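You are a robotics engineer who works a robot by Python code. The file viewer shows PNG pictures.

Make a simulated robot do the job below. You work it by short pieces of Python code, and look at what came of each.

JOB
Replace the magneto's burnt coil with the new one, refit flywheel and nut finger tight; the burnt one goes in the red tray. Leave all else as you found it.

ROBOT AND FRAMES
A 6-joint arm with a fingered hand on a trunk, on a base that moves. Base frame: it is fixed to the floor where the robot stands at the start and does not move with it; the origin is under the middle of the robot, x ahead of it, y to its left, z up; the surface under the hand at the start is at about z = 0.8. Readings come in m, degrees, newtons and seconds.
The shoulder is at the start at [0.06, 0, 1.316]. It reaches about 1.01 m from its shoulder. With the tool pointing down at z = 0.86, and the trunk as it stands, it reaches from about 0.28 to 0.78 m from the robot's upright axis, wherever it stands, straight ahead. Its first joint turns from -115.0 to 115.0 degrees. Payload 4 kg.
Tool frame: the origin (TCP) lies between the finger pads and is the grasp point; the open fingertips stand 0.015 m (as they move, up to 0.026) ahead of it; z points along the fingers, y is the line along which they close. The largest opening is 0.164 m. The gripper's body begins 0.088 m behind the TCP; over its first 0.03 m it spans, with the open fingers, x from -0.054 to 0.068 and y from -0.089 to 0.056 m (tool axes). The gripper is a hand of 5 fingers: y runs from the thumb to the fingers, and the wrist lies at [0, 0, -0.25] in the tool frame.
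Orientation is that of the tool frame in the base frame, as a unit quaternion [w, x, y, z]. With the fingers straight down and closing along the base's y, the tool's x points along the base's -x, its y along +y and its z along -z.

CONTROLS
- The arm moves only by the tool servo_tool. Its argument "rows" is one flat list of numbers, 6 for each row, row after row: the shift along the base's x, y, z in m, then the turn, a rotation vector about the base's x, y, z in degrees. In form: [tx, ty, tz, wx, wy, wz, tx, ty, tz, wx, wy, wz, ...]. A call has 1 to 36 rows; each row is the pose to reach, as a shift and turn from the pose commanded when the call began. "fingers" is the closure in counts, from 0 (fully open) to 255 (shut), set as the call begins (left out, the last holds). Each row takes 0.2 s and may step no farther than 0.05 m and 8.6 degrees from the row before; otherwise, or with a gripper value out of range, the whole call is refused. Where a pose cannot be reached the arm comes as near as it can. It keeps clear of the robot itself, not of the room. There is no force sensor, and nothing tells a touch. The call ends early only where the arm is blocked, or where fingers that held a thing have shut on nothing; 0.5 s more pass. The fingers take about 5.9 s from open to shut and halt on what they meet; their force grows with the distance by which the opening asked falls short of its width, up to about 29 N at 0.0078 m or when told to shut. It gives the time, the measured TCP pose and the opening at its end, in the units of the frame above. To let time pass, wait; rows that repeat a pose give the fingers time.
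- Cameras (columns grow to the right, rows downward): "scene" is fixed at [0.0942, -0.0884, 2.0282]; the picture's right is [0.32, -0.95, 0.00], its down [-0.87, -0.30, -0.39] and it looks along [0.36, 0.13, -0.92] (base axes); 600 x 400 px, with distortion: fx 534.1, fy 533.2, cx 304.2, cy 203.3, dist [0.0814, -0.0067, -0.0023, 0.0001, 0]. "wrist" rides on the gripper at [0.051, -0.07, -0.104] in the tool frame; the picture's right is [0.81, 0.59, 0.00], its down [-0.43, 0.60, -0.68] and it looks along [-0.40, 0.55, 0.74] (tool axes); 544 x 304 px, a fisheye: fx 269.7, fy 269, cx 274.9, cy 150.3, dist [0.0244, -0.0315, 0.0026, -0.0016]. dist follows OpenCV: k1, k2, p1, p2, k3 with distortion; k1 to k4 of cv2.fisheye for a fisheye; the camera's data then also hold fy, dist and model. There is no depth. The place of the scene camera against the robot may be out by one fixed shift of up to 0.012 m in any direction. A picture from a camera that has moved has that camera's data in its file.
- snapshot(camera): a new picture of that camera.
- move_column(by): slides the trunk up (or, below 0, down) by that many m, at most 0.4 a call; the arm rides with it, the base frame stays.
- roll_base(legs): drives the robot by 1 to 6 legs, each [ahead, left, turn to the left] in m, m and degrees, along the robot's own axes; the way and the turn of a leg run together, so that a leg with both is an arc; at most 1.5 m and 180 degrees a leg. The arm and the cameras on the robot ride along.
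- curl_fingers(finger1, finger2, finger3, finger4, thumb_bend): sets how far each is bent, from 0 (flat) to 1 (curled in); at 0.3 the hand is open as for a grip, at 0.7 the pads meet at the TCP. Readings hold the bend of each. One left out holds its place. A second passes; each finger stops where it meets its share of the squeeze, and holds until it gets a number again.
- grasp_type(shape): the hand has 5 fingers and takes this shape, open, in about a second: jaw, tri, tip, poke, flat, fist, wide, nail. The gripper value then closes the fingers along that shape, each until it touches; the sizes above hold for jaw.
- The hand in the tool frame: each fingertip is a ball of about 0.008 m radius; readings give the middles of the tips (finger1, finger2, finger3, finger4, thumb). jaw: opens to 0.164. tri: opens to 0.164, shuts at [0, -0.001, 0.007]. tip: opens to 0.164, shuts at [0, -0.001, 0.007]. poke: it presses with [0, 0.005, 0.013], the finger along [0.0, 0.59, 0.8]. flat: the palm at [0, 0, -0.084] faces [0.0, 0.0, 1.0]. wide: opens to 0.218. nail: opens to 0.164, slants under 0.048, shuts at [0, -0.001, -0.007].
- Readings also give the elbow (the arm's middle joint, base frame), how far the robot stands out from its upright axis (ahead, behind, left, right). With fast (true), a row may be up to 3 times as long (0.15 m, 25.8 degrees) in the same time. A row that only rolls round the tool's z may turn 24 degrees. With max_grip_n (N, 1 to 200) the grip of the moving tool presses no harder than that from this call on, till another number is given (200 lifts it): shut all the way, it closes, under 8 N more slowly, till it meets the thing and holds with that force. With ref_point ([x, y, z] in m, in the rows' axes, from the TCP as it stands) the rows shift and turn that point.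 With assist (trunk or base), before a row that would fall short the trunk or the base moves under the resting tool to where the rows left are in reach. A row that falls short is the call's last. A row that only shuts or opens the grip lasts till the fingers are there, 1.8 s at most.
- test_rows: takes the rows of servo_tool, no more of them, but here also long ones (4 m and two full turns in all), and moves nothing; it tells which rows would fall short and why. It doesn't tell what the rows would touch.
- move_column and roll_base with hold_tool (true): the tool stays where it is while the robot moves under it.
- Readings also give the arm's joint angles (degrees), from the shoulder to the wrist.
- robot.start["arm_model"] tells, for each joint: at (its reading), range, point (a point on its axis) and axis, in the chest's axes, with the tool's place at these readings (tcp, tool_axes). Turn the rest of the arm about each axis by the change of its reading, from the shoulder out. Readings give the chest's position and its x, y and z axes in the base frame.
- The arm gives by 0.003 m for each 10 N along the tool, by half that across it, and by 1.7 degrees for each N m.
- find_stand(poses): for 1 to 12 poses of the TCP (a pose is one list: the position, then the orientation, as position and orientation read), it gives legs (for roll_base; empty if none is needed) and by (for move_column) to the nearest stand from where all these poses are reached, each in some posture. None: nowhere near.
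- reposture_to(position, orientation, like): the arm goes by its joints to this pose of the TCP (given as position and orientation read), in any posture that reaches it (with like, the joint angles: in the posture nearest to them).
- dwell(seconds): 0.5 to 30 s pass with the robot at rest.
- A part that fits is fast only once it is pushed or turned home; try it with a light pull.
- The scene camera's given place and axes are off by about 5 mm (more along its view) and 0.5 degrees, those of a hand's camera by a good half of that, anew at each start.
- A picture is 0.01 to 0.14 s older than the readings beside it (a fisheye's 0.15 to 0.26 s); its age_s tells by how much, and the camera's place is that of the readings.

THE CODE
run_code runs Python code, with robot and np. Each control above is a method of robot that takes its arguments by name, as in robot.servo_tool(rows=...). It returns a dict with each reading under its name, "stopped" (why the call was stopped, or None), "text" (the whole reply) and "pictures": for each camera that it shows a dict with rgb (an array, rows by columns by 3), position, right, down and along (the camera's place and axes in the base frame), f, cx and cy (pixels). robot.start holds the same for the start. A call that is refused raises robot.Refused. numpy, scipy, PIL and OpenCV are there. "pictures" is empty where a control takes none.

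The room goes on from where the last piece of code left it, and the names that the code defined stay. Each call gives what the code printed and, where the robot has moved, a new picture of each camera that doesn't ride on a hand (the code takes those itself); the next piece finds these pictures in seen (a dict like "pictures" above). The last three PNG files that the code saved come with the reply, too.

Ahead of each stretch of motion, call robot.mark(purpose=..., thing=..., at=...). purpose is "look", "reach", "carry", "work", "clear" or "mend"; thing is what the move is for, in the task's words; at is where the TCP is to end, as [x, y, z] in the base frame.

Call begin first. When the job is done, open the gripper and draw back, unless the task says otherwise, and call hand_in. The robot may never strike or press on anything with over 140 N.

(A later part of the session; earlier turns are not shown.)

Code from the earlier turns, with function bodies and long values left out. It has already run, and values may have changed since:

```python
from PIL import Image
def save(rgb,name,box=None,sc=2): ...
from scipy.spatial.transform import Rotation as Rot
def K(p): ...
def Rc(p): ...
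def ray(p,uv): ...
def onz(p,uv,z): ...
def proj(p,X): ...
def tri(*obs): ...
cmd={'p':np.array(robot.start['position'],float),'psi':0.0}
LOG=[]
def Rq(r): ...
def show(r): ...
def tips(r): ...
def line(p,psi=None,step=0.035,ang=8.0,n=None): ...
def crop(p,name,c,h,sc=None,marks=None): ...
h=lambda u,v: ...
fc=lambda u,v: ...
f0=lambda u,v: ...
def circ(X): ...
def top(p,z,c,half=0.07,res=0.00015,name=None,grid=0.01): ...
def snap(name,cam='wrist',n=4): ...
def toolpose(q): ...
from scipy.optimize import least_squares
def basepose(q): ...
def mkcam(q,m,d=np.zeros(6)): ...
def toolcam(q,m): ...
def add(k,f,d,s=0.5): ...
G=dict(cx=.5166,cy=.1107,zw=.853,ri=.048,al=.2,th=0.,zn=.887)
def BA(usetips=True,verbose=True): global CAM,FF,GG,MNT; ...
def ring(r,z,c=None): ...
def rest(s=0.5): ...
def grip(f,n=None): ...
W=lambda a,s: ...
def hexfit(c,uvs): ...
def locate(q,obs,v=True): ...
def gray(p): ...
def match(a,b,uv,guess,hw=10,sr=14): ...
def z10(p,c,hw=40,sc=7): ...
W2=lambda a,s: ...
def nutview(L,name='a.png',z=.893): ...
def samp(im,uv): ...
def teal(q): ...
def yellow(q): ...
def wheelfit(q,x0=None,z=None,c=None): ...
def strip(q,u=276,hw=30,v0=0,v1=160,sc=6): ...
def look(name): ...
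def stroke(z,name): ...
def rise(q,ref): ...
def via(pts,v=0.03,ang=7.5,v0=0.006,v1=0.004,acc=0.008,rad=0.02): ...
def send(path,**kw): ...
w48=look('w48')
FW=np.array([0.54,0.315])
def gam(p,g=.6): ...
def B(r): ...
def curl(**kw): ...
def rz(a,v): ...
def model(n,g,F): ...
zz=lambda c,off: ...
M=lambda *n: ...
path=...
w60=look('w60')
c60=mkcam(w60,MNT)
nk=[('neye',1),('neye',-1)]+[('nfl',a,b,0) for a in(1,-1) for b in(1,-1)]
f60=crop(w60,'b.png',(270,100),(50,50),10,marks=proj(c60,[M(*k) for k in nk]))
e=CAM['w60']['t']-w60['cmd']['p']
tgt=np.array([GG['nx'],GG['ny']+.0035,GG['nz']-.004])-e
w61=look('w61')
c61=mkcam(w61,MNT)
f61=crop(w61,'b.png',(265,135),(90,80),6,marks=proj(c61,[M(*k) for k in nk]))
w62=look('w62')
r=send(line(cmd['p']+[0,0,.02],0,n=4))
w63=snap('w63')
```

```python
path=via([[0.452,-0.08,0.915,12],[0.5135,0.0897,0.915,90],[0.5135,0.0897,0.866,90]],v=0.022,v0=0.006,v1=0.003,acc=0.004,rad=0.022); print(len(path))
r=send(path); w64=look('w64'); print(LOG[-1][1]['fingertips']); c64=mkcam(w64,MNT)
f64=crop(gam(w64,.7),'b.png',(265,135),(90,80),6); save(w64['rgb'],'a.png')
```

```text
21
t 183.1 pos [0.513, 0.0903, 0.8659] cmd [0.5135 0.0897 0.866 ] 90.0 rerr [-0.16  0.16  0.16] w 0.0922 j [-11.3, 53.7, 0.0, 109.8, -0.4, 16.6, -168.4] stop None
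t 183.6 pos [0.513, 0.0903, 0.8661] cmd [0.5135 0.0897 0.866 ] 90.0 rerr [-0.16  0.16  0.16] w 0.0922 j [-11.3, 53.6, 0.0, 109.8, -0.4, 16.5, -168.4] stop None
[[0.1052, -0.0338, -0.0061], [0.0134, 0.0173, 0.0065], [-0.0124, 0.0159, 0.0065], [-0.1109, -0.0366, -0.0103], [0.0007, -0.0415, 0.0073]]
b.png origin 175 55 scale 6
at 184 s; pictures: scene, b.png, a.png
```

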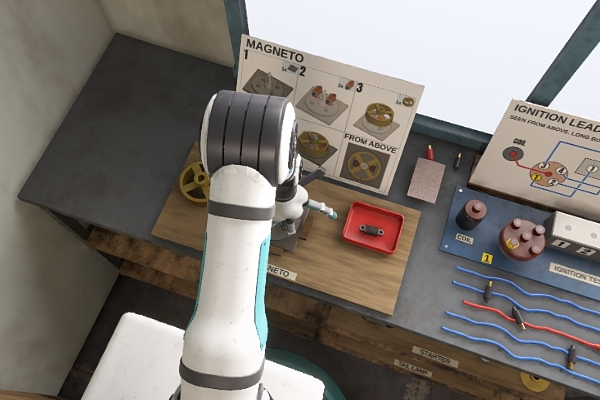

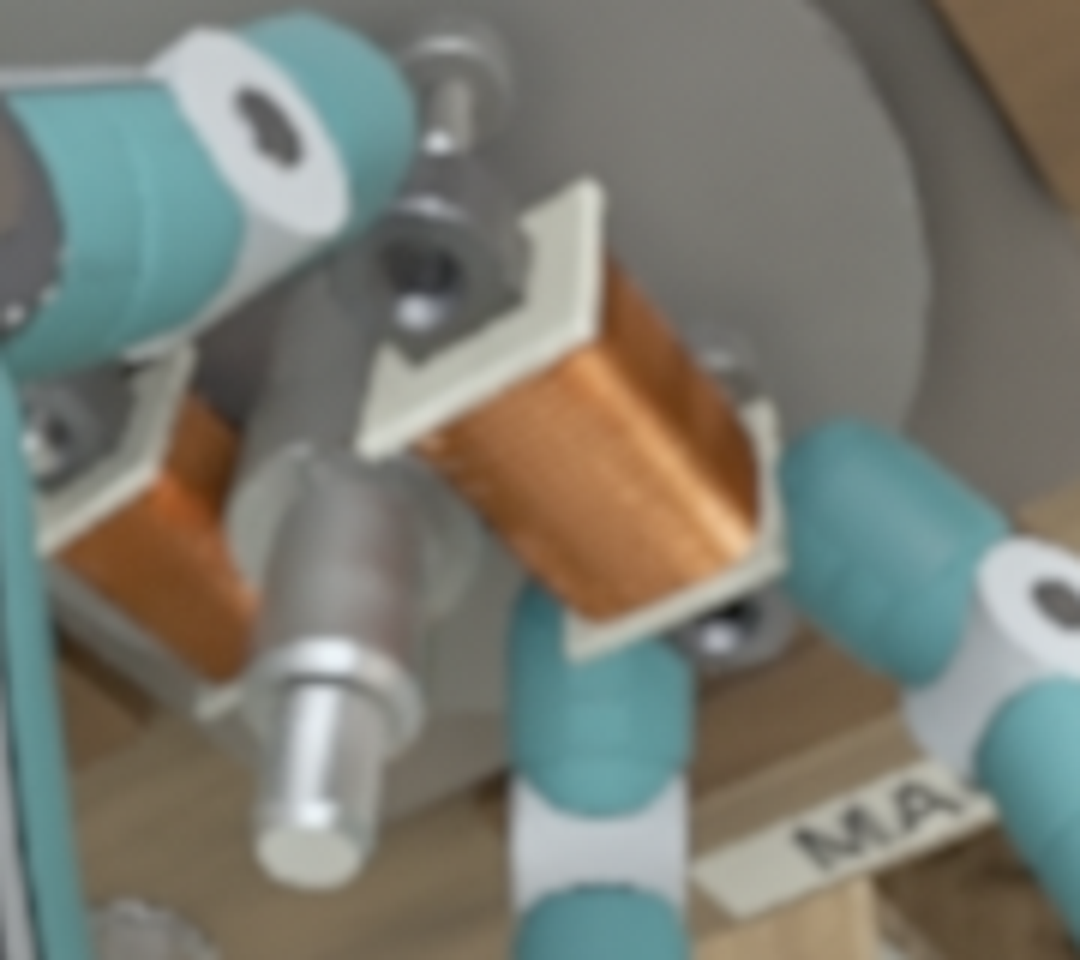

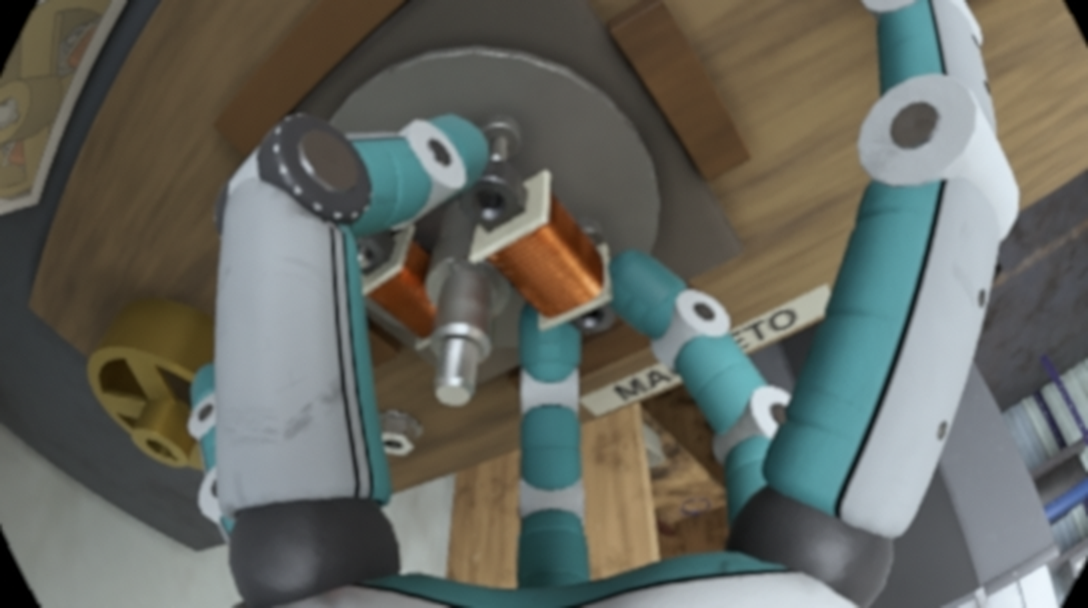

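```python
def loc6(q,obs,pp=.0008,pr=.002):
    def res(d):
        c=mkcam(q,MNT,d); return np.concatenate([(proj(c,X)[0]-np.array(uv))/.5 for X,uv in obs]+[d[:3]/pp,d[3:]/pr])
    s=least_squares(res,np.zeros(6),x_scale=.001,loss='soft_l1'); c=mkcam(q,MNT,s.x); print('loc',(s.x[:3]*1e3).round(1),np.degrees(s.x[3:]).round(2),'cost',round(s.cost,1),'tcp',c['t'].round(4),s.fun[:-6].round(1)); return c
def coilpt(n):
    if n[0]=='e': return np.array([n[1]*GG['px'],0,-GG['de']])
    return np.array([n[1]*GG['fl'],n[2]*GG['fw'],-n[3]*GG['fh']])
def coilfit(c,obs,dz,sz=.0007):
    def res(x):
        R=Rot.from_rotvec(x[3:]); return np.concatenate([(proj(c,x[:3]+R.apply(coilpt(n)))[0]-np.array(uv))/.5 for n,uv in obs]+[[(x[2]-c['t'][2]-dz)/sz],x[3:5]/.04])
    s=least_squares(res,np.r_[c['t']+[.004,0,dz],0,0,0],x_scale=.001); x=s.x; R=Rot.from_rotvec(x[3:])
    print('coil top',x[:3].round(4),'rot',np.degrees(x[3:]).round(1),'cost',round(s.cost,1),'in tool',c['R'].inv().apply(x[:3]+R.apply([0,0,-.011])-c['t']).round(4))
    for sg in(1,-1): print('eye bottom - pin tip mm',((x[:3]+R.apply([sg*GG['px'],0,-.016])-M('pin',sg,-1))*1e3).round(1))
    return x
c64=loc6(w64,[(M('tip'),f64(310,856)),(M('fl',1,1,-1,1),f64(190,350)),(M('fl',1,1,-1,0),f64(155,468)),(M('fl',-1,1,1,0),f64(200,712)),(M('pin',1,-1),f64(443,142)),(FF['lab1'],h(832,310))])
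ob=[(('f',1,1,0),f64(360,450)),(('f',1,-1,0),f64(583,325)),(('f',1,-1,1),f64(588,178)),(('f',-1,-1,0),f64(783,568)),(('f',-1,1,0),f64(572,662)),(('f',-1,-1,1),f64(770,400)),(('e',1),f64(418,278)),(('e',-1),f64(724,617))]
x=coilfit(c64,ob,.0032)
print('w61'); c61=loc6(w61,[(M('nfl',-1,-1,0),f61(590,335)),(M('nfl',-1,1,0),f61(372,466)),(M('nfl',1,-1,0),f61(796,570)),(M('nfl',1,1,0),f61(586,675)),(M('nfl',-1,-1,1),f61(573,202)),(M('nfl',1,-1,1),f61(772,410)),(M('neye',-1),f61(426,292))])
crop(gam(w64,.7),'b.png',(265,135),(90,80),6,marks=np.r_[proj(c64,[M('pin',s,-1)-[0,0,d] for s in(1,-1) for d in (0,.005,.01,.014)]),proj(c64,[x[:3]+Rot.from_rotvec(x[3:]).apply(coilpt(n)) for n,uv in ob]),proj(c64,ring(.0065,.830,M('pin',1,-1)))[::3],proj(c64,ring(.0065,.830,M('pin',-1,-1)))[::3]])
```

```text
loc [ 0.7 -0.1 -0.3] [-0.06  0.07  0.01] cost 14.9 tcp [0.5128 0.09   0.8658] [ 0.6 -1.2 -0.1 -1.6 -1.5 -0.1  1.1 -0.2 -2.   6.2  3.7  2.9]
coil top [0.5181 0.0897 0.8705] rot [-2.2  0.5 -0.8] cost 12.2 in tool [ 0.0007 -0.0052  0.0064]
eye bottom - pin tip mm [ 0.4 -0.2 10.2]
eye bottom - pin tip mm [ 0.4  0.4 10.6]
w61
loc [-1.  -0.2 -0.9] [-0.01  0.01 -0.02] cost 12.1 tcp [ 0.4423 -0.0991  0.8296] [ 1.2  0.6  0.2  1.2 -0.8 -0.9 -0.4 -1.   6.6 -2.  -0.1  1.3 -1.7 -0.2]
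b.png origin 175 55 scale 6
at 184 s; pictures: b.png
```

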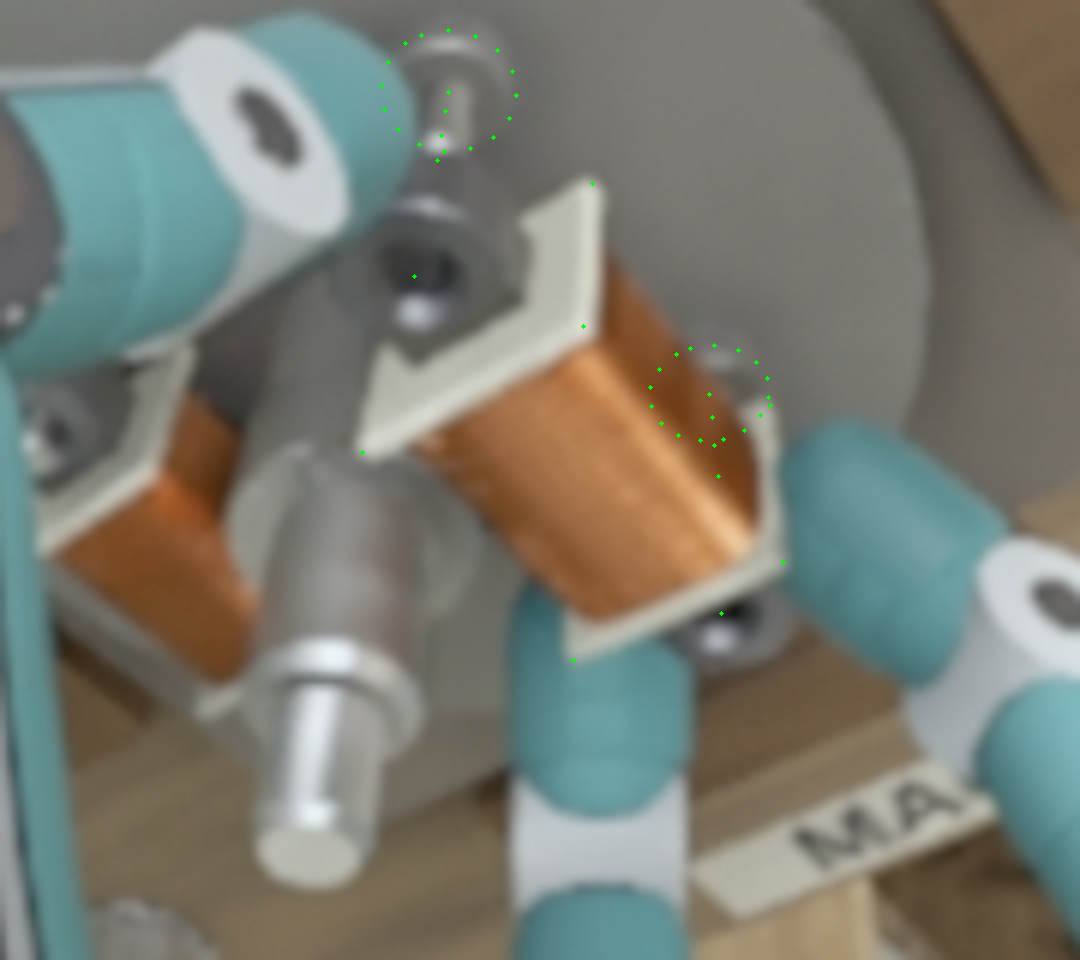

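```python
r=send(line([0.5133,0.0896,0.850],90.3,n=8)); w65=look('w65'); print(LOG[-1][1]['fingertips'])
f65=crop(gam(w65,.7),'b.png',(265,135),(90,80),6)
print([ np.round(np.subtract(*match(w64,w65,f64(*uv),f64(*uv),6,6)[1::-1]),1) for uv in [(583,325),(700,600)]])
```

```text
t 185.5 pos [0.5126, 0.0903, 0.8509] cmd [0.5133 0.0896 0.85  ] 90.3 rerr [-0.16 -0.   -0.14] w 0.0925 j [-11.3, 56.1, 0.0, 108.5, -0.5, 15.5, -168.4] stop None
t 186.0 pos [0.5126, 0.0903, 0.8509] cmd [0.5133 0.0896 0.85  ] 90.3 rerr [-0.16  0.16 -0.14] w 0.0925 j [-11.2, 56.1, 0.0, 108.5, -0.5, 15.4, -168.5] stop None
[[0.1052, -0.0338, -0.0061], [0.0136, 0.0165, 0.0057], [-0.0124, 0.0159, 0.0065], [-0.1109, -0.0366, -0.0103], [0.0007, -0.0415, 0.0073]]
b.png origin 175 55 scale 6
[array([-0.4, -1.4]), array([ 0.3, -0.6])]
at 186 s; pictures: scene, b.png
```

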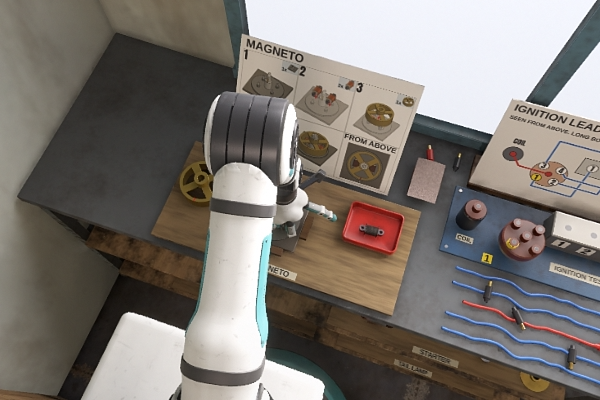

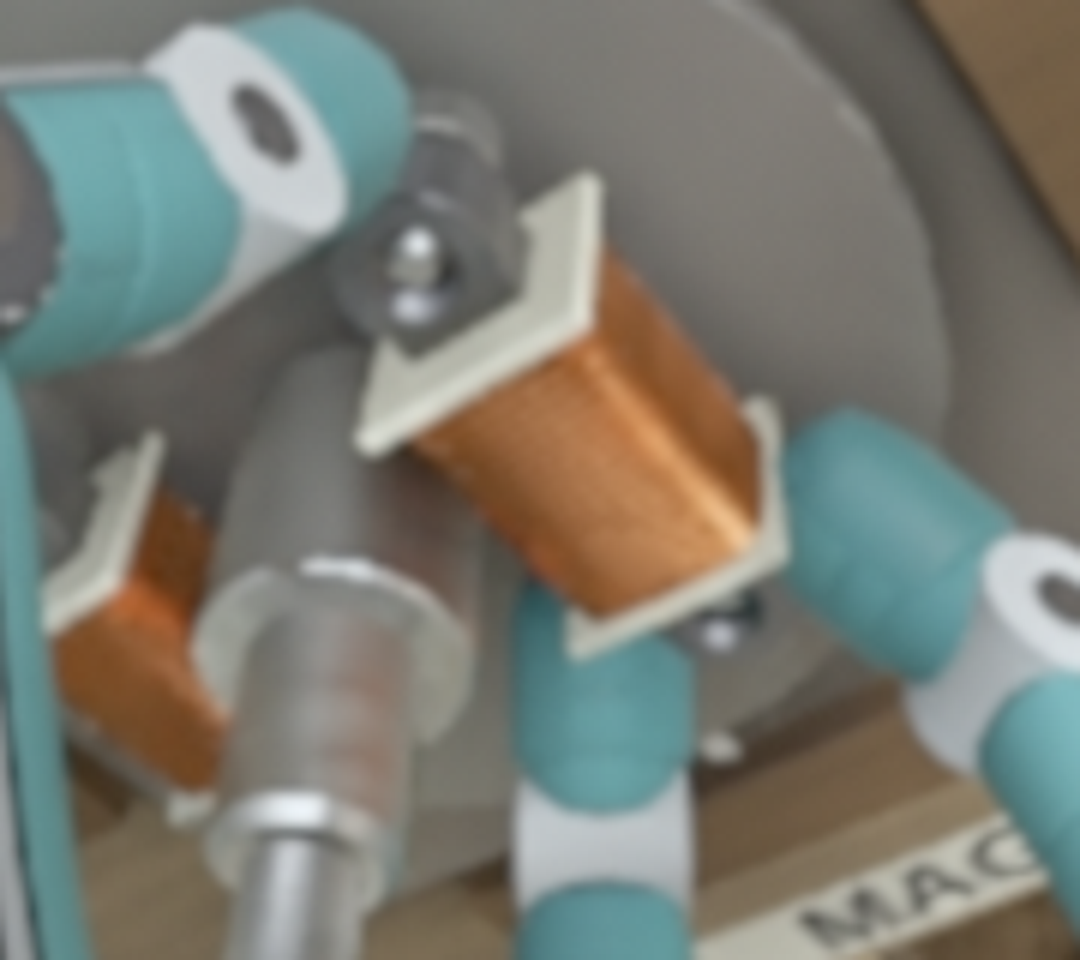

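```python
robot.mark(purpose='work',thing='new coil',at=[0.5126,0.089,0.841])
r=send(line([0.5133,0.0896,0.8385],90.3,n=6)); w66=look('w66'); print(LOG[-1][1]['fingertips'])
f66=crop(gam(w66,.7),'b.png',(265,135),(90,80),6)
```

```text
t 187.7 pos [0.5143, 0.0898, 0.8411] cmd [0.5133 0.0896 0.8385] 90.3 rerr [-0.24 -0.08 -0.06] w 0.0919 j [-11.3, 57.5, 0.0, 107.5, -0.8, 14.8, -168.2] stop None
t 188.2 pos [0.5108, 0.0908, 0.8415] cmd [0.5133 0.0896 0.8385] 90.3 rerr [-0.24  0.08  0.19] w 0.0923 j [-11.2, 57.4, 0.0, 107.8, -0.5, 15.0, -168.7] stop None
[[0.1052, -0.0338, -0.0061], [0.014, 0.0153, 0.0068], [-0.0124, 0.017, 0.0069], [-0.1108, -0.0373, -0.0105], [0.0, -0.042, 0.007]]
b.png origin 175 55 scale 6
at 188 s; pictures: scene, b.png
```

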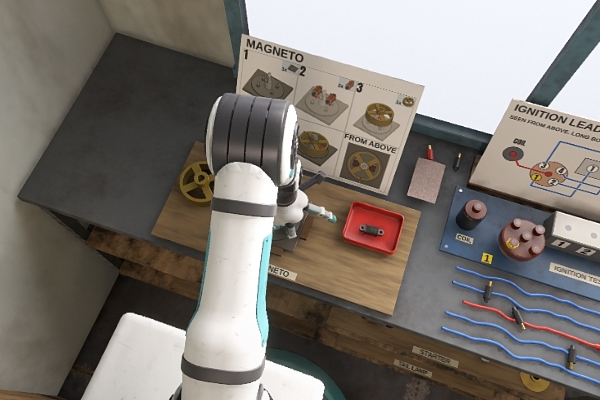

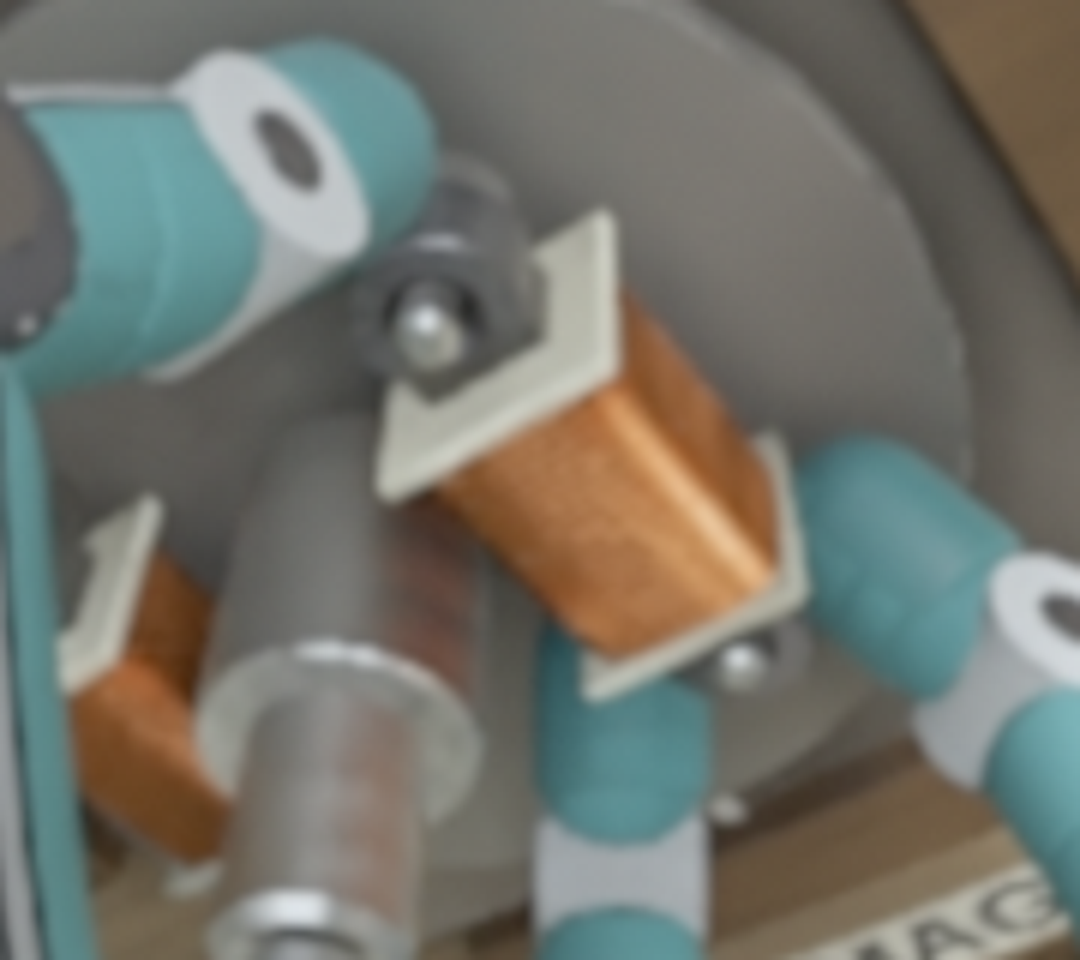

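```python
r=send(line([0.5133,0.0896,0.836],90.3,n=2)); w67=look('w67')
r=send(line([0.5133,0.0896,0.8425],90.3,n=4)); w68=look('w68'); print(LOG[-1][1]['fingertips'])
Image.fromarray(np.hstack([z10(gam(q,.7),(250,115),45,5) for q in (w66,w67,w68)])).save('a.png')
for q in (w67,w68): print([ np.round(np.subtract(*match(w66,q,f66(*uv),f66(*uv),6,6)[1::-1]),1) for uv in [(605,220),(610,375),(800,595),(150,505),(340,652),(728,808)]])
```

```text
t 189.1 pos [0.5129, 0.09, 0.8415] cmd [0.5133 0.0896 0.836 ] 90.3 rerr [-0.32 -0.32  0.1 ] w 0.092 j [-11.3, 57.5, 0.0, 107.7, -1.2, 14.6, -167.9] stop None
t 189.6 pos [0.5129, 0.0902, 0.842] cmd [0.5133 0.0896 0.836 ] 90.3 rerr [-0.41  0.4   0.02] w 0.092 j [-11.3, 57.5, 0.0, 107.3, -1.0, 15.4, -168.0] stop None
t 190.8 pos [0.5141, 0.0903, 0.842] cmd [0.5133 0.0896 0.8425] 90.3 rerr [-0.24  0.08  0.02] w 0.0923 j [-11.4, 57.2, 0.0, 107.9, -1.1, 14.9, -167.9] stop None
t 191.3 pos [0.5127, 0.0904, 0.8426] cmd [0.5133 0.0896 0.8425] 90.3 rerr [-0.32 -0.16  0.19] w 0.0919 j [-11.4, 57.1, 0.0, 108.0, -1.1, 14.8, -167.9] stop None
[[0.1052, -0.0338, -0.0061], [0.0139, 0.0185, 0.008], [-0.0143, 0.0177, 0.006], [-0.1103, -0.0364, -0.0102], [-0.0001, -0.0389, 0.0065]]
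[array([-2.1, -2.8]), array([-1.7, -3.3]), array([-1.3, -2.8]), array([-2.4, -2.3]), array([-1.4, -2.6]), array([-1.6, -1.7])]
[array([-0.6, -3.4]), array([-0.4, -3.7]), array([-0.3, -3.4]), array([-0.6, -2.8]), array([-0.3, -3.7]), array([ 6.3, -6.3])]
at 191 s; pictures: scene, a.png
```

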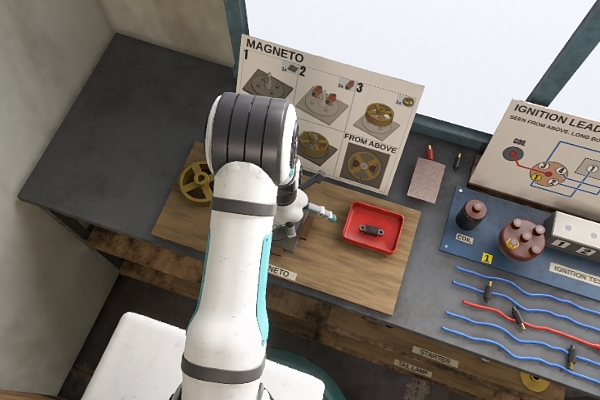

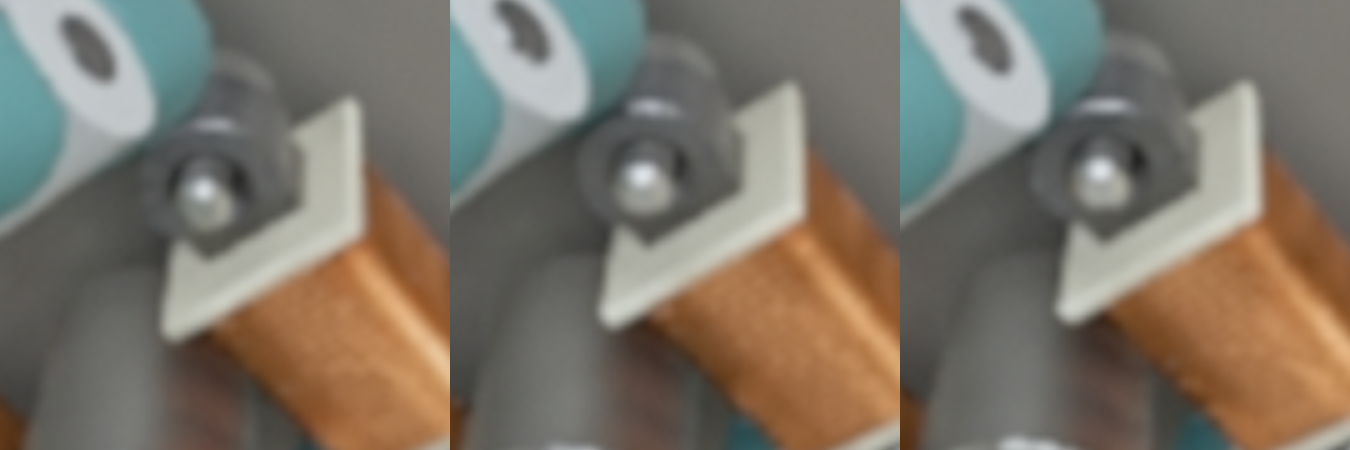

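```python
robot.mark(purpose='clear',thing='new coil',at=[0.513,0.09,0.925])
r=curl(finger2=B(.036),finger3=B(.036),thumb_bend=B(.052)); w69=look('w69')
f69=crop(gam(w69,.7),'b.png',(265,135),(90,80),6)
```

```text
t 192.5 pos [0.5123, 0.0905, 0.8431] cmd [0.5133 0.0896 0.8425] 90.3 rerr [-0.32 -0.    0.02] w 0.0936 j [-11.3, 57.2, 0.0, 108.0, -1.0, 14.7, -168.0] stop None
[[0.1052, -0.0338, -0.0061], [0.0221, 0.0312, 0.0056], [-0.0212, 0.0297, 0.0069], [-0.1103, -0.0364, -0.0102], [-0.0002, -0.0537, 0.007]] [0.12, 0.55, 0.56, 0.01, 0.48]
t 193.0 pos [0.5123, 0.0905, 0.8431] cmd [0.5133 0.0896 0.8425] 90.3 rerr [-0.32 -0.    0.02] w 0.0937 j [-11.3, 57.2, 0.0, 108.0, -1.0, 14.7, -168.0] stop None
b.png origin 175 55 scale 6
at 193 s; pictures: scene, b.png
```

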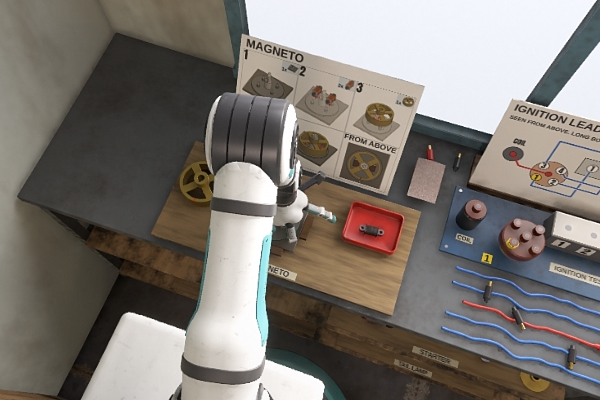

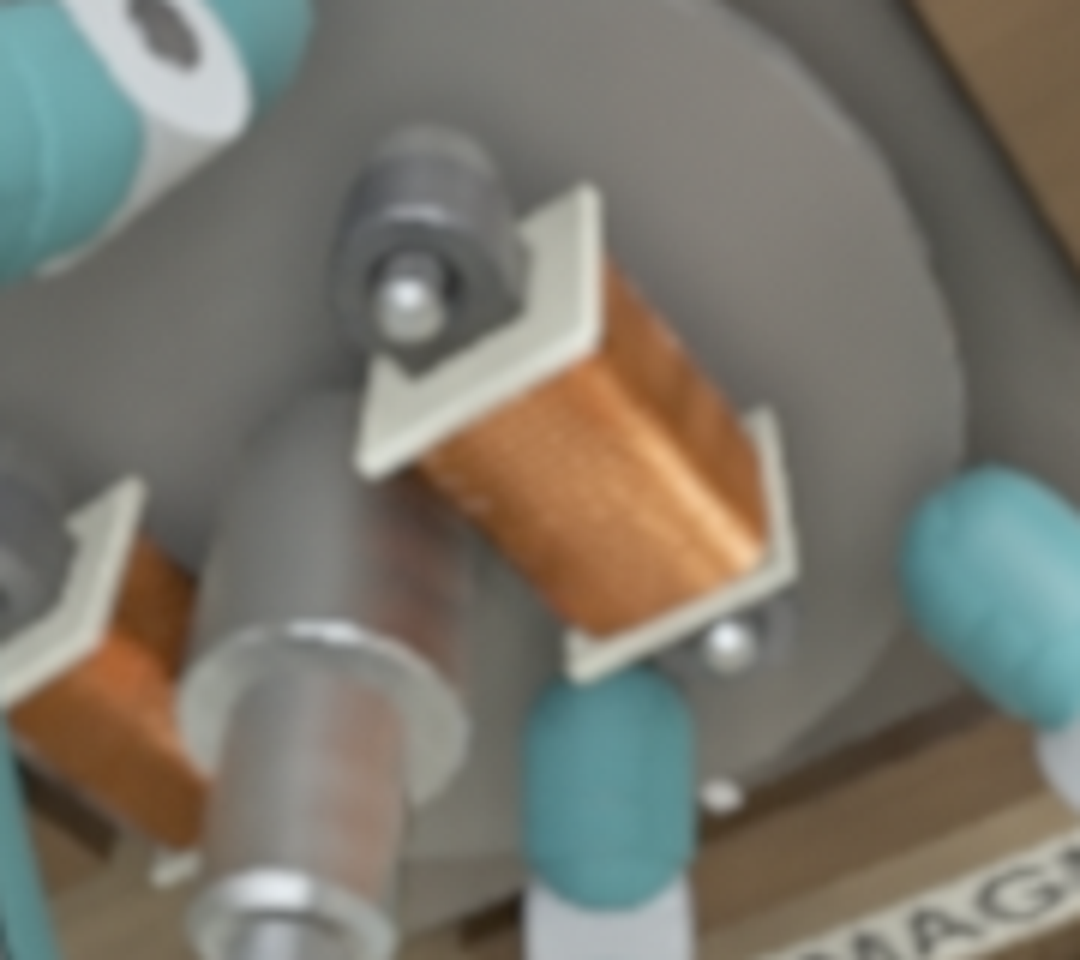

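```python
r=send(via([[0.5133,0.0896,0.925,90.3]],v=0.025,v0=0.005,v1=0.015,acc=0.005))
robot.mark(purpose='reach',thing='flywheel',at=[0.5406,0.3155,0.841])
path=via([[0.52,0.14,0.93,78],[*FW,0.92,37],[*FW,0.885,37]],v=0.026,v0=0.012,v1=0.006,acc=0.004,rad=0.025); print(len(path))
r=send(path,fingers=50); print(r['fingertips']); w70=snap('w70'); save(w70['rgb'],'a.png')
s7=snap('s7','scene',8); crop(s7,'c.png',(275,218),(40,40),12)
```

```text
t 194.7 pos [0.512, 0.0892, 0.924] cmd [0.5133 0.0896 0.925 ] 90.3 rerr [-0.4  -0.08  0.02] w 0.0937 j [-11.3, 44.8, 0.0, 114.0, -0.7, 21.0, -168.3] stop None
15
t 198.9 pos [0.5379, 0.314, 0.8858] cmd [0.54  0.315 0.885] 37.0 rerr [-0.04  0.47  0.09] w 0.1313 j [-33.2, 59.8, 0.0, 88.4, 0.3, 32.0, -94.2] stop None
[[0.0695, -0.0227, 0.0079], [0.0428, 0.0594, 0.0079], [-0.0436, 0.0595, 0.0068], [-0.07, -0.0232, 0.0063], [-0.001, -0.0741, 0.0076]]
c.png origin 235 178 scale 12
at 199 s; pictures: scene, a.png, c.png
```

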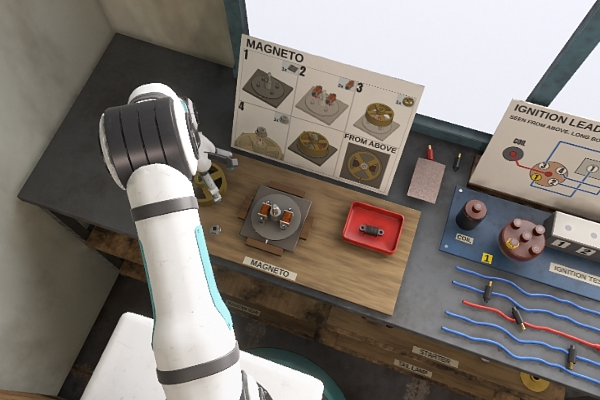

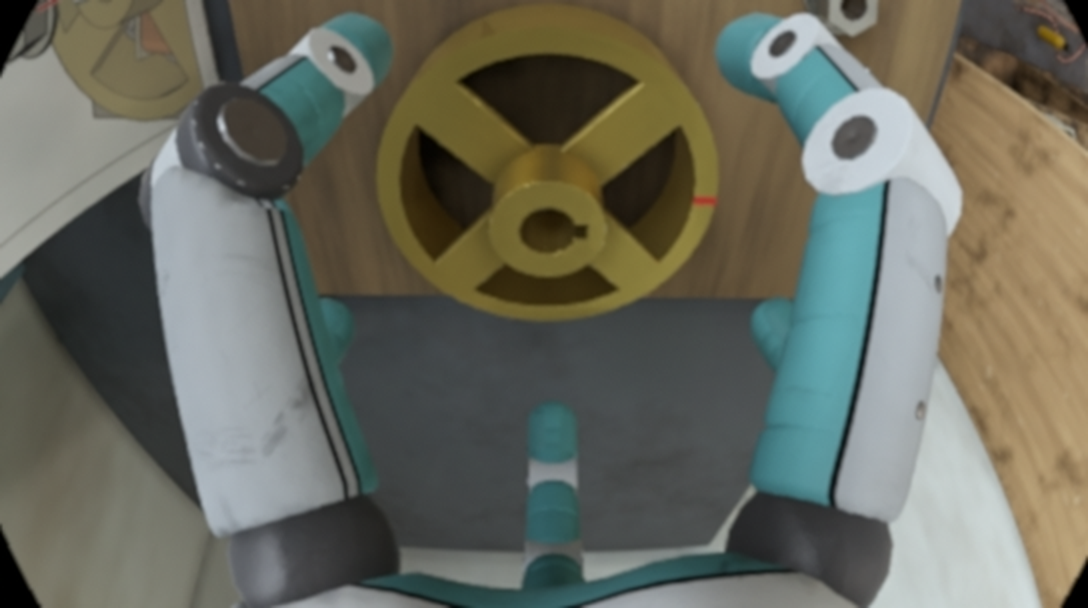

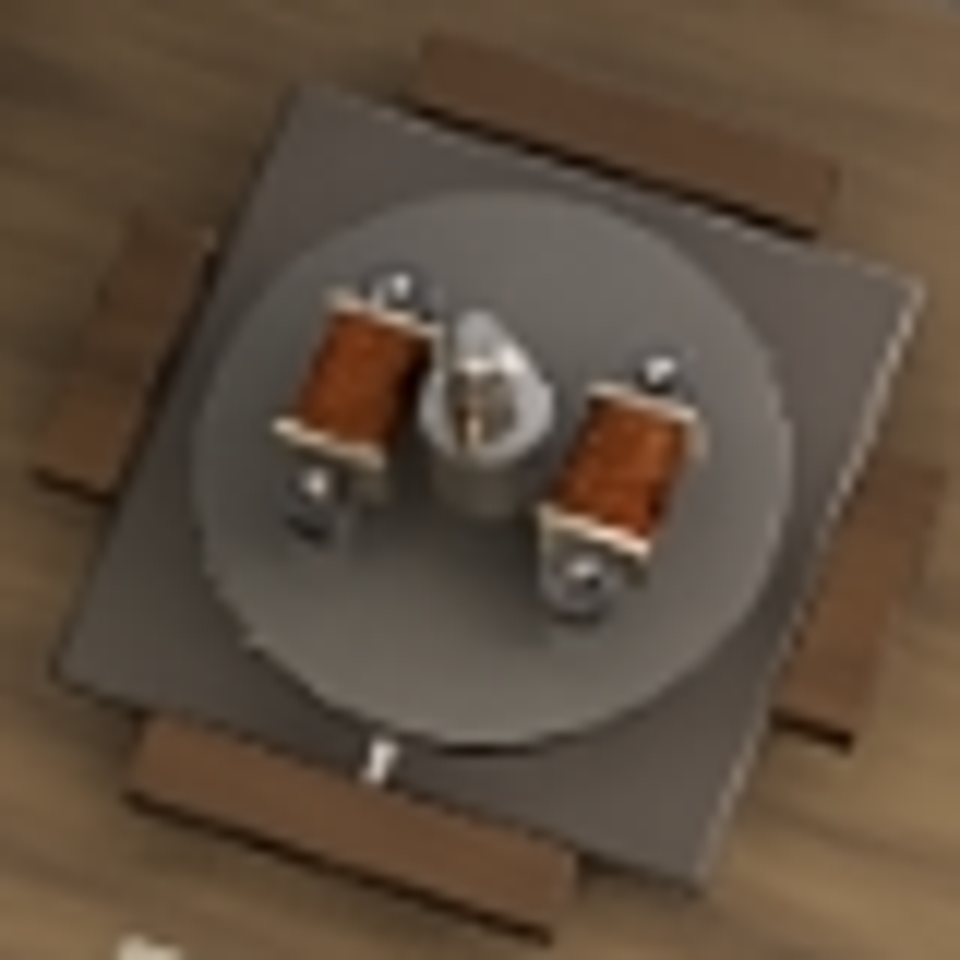

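```python
r=send(via([[0.541,0.3155,0.840,37]],v=0.016,v0=0.008,v1=0.003,acc=0.004))
r=grip(255,20); w71=snap('w71')
WK=[(218,77),(339,77),(373,147),(277,172),(209,178),(343,178)]
def inhand(q): print([ np.round(np.subtract(*match(w48,q,uv,uv,7,8)[1::-1]),1).tolist() for uv in WK])
inhand(w71)
robot.mark(purpose='carry',thing='flywheel',at=[0.5177,0.1166,0.858])
path=via([[0.541,0.3155,0.95,37],[0.5195,0.1165,0.95,36.5],[0.5195,0.1165,0.925,36.5]],v=0.026,v0=0.004,v1=0.003,acc=0.004,rad=0.02); print(len(path))
r=send(path); w72=look('w72'); inhand(w72); save(w72['rgb'],'a.png')
f72=crop(gam(w72,.8),'b.png',(277,95),(60,50),9)
```

```text
t 200.6 pos [0.5384, 0.3161, 0.8397] cmd [0.541  0.3155 0.84  ] 37.0 rerr [-0.15  0.43  0.09] w 0.1313 j [-33.2, 66.0, 0.0, 84.3, 0.3, 29.9, -94.2] stop None
t 202.5 pos [0.5385, 0.3163, 0.8397] cmd [0.541  0.3155 0.84  ] 37.0 rerr [-0.11  0.33  0.09] w 0.104 j [-33.2, 66.0, 0.0, 84.3, 0.2, 29.8, -94.1] stop None
[[0.0579, -0.0192, 0.0069], [0.0344, 0.0479, 0.0053], [-0.0346, 0.0473, 0.0071], [-0.0562, -0.018, 0.0066], [0.0, -0.0599, 0.0067]] [0.44, 0.45, 0.46, 0.45, 0.44]
[[1.1, -3.2], [1.7, -2.2], [0.7, -1.6], [-5.7, -0.7], [0.3, -1.6], [1.3, -1.7]]
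20
t 206.8 pos [0.518, 0.1161, 0.9265] cmd [0.5195 0.1165 0.925 ] 36.5 rerr [-0.47  0.33  0.12] w 0.1044 j [-14.3, 45.6, 0.0, 111.7, -0.8, 22.9, -111.7] stop None
t 207.3 pos [0.5178, 0.1162, 0.9266] cmd [0.5195 0.1165 0.925 ] 36.5 rerr [-0.47  0.33  0.12] w 0.1044 j [-14.3, 45.6, 0.0, 111.7, -0.8, 22.9, -111.6] stop None
[[-3.2, -0.8], [0.4, -2.4], [0.3, -1.8], [-8.3, 8.3], [-0.4, -2.4], [0.6, -1.7]]
b.png origin 217 45 scale 9
at 207 s; pictures: scene, a.png, b.png
```

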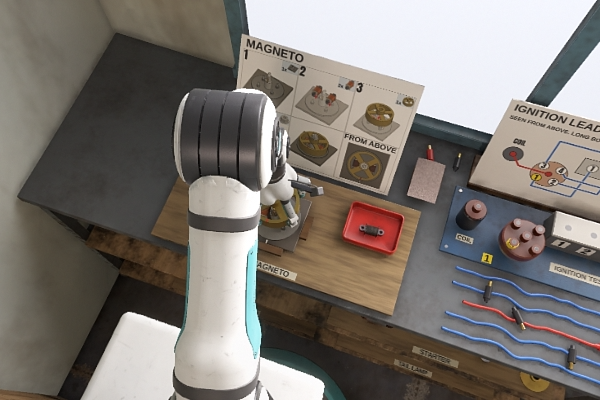

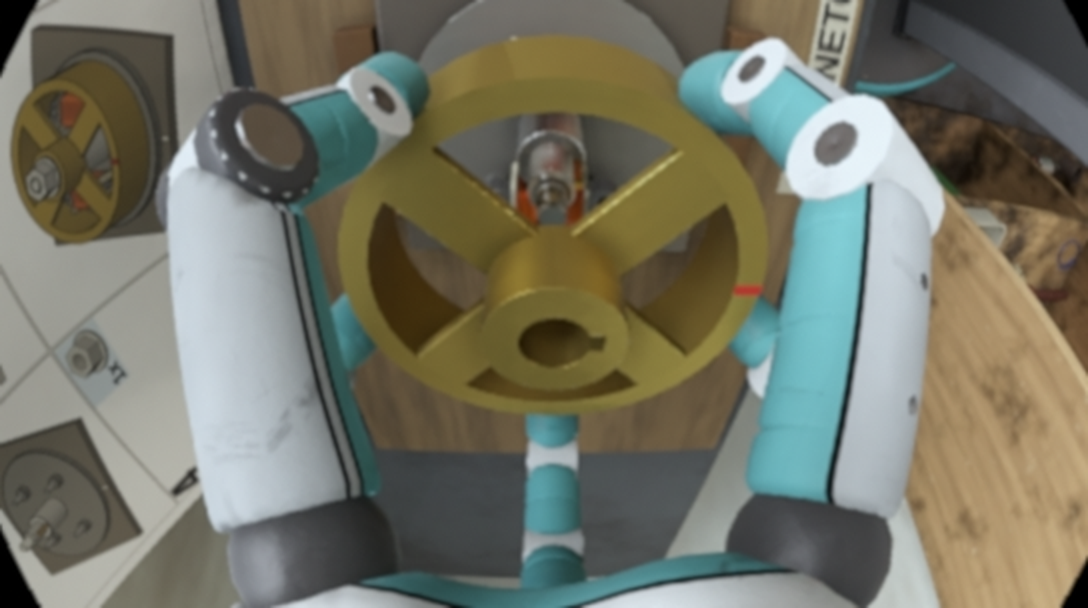

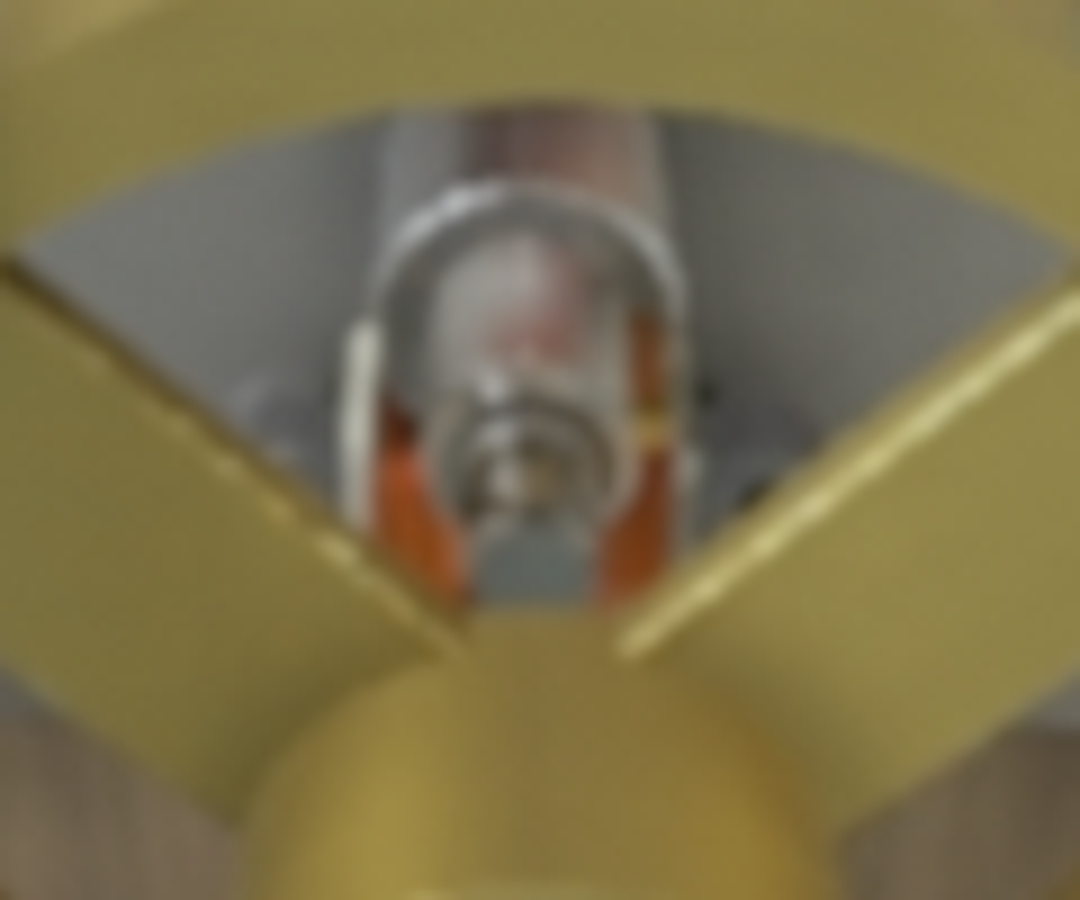

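```python
c72=loc6(w72,[(M('tip'),f72(535,577)),(np.r_[GG['cx3'],GG['cy3'],.8817],f72(532,470))])
c48=loc6(w48,[(M('tip'),h(557,390))])
def wf4(q,c,z0):
    best=[]
    for z in z0+np.arange(-.003,.0031,.001):
        xy,a,s=wheelfit(q,z=z,c=c); best.append((s,round(z,4),xy,a))
    return best
for b in wf4(w48,c48,GG['zw']): print(b)
print()
for b in wf4(w72,c72,GG['zw']+c72['t'][2]-c48['t'][2]): print(b)
```

```text
loc [-0.  -0.1 -0.1] [0. 0. 0.] cost 2.1 tcp [0.5177 0.1156 0.9254] [-0.1 -1.9  0.1  1.6]
loc [-0.1  0.4  0.5] [-0. -0. -0.] cost 0.3 tcp [0.5177 0.1168 0.8577] [0.  0.2]
(20, np.float64(0.8587), array([0.5179, 0.1204]), 3.1)
(25, np.float64(0.8597), array([0.5177, 0.1185]), 3.5)
(30, np.float64(0.8607), array([0.5179, 0.1179]), 3.3)
(33, np.float64(0.8617), array([0.518 , 0.1173]), 3.2)
(34, np.float64(0.8627), array([0.5181, 0.1166]), 3.3)
(31, np.float64(0.8637), array([0.5181, 0.116 ]), 3.4)
(26, np.float64(0.8647), array([0.5182, 0.1154]), 3.4)

(17, np.float64(0.9264), array([0.5177, 0.1176]), -0.2)
(23, np.float64(0.9274), array([0.518 , 0.1157]), -0.5)
(28, np.float64(0.9284), array([0.518 , 0.1152]), -0.5)
(30, np.float64(0.9294), array([0.5179, 0.1145]), -0.3)
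(31, np.float64(0.9304), array([0.5179, 0.1139]), -0.3)
(28, np.float64(0.9314), array([0.5179, 0.1133]), -0.4)
(24, np.float64(0.9324), array([0.5179, 0.1128]), -0.5)
at 207 s; pictures: none, as the robot has not moved
```

```python
r=send(via([[0.5196,0.1188,0.908,36.8],[0.5196,0.1188,0.892,36.8]],v=0.007,v0=0.004,v1=0.003,acc=0.002,rad=.004)); w73=look('w73'); inhand(w73); save(w73['rgb'],'a.png')
c73=mkcam(w73,MNT); print(c73['t'],wheelfit(w73,z=c73['t'][2]+.0047,c=c73))
f73=crop(gam(w73,.8),'b.png',(277,85),(60,50),9,marks=np.r_[proj(c73,ring(.0125,.8555,(GG['cx3'],GG['cy3'])))])
crop(gam(w72,.8),'c.png',(277,85),(60,50),9,marks=np.r_[proj(c72,ring(.0125,.8555,(GG['cx3'],GG['cy3'])))])
```

```text
t 209.1 pos [0.5185, 0.119, 0.8932] cmd [0.5196 0.1188 0.892 ] 36.8 rerr [-0.47  0.33 -0.18] w 0.1044 j [-14.6, 50.5, 0.0, 109.5, -0.9, 20.3, -111.2] stop None
t 209.6 pos [0.5185, 0.1191, 0.8933] cmd [0.5196 0.1188 0.892 ] 36.8 rerr [-0.47  0.33 -0.18] w 0.1044 j [-14.6, 50.4, 0.0, 109.5, -0.9, 20.3, -111.2] stop None
[[-1.3, -1.7], [0.4, -2.7], [0.4, -2.3], [-8.3, 8.3], [-0.4, -2.3], [0.6, -1.8]]
[0.51857269 0.11846768 0.89279465] (array([0.5187, 0.1169]), -0.2, 32)
b.png origin 217 35 scale 9
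c.png origin 217 35 scale 9
at 210 s; pictures: scene, a.png, b.png, c.png
```

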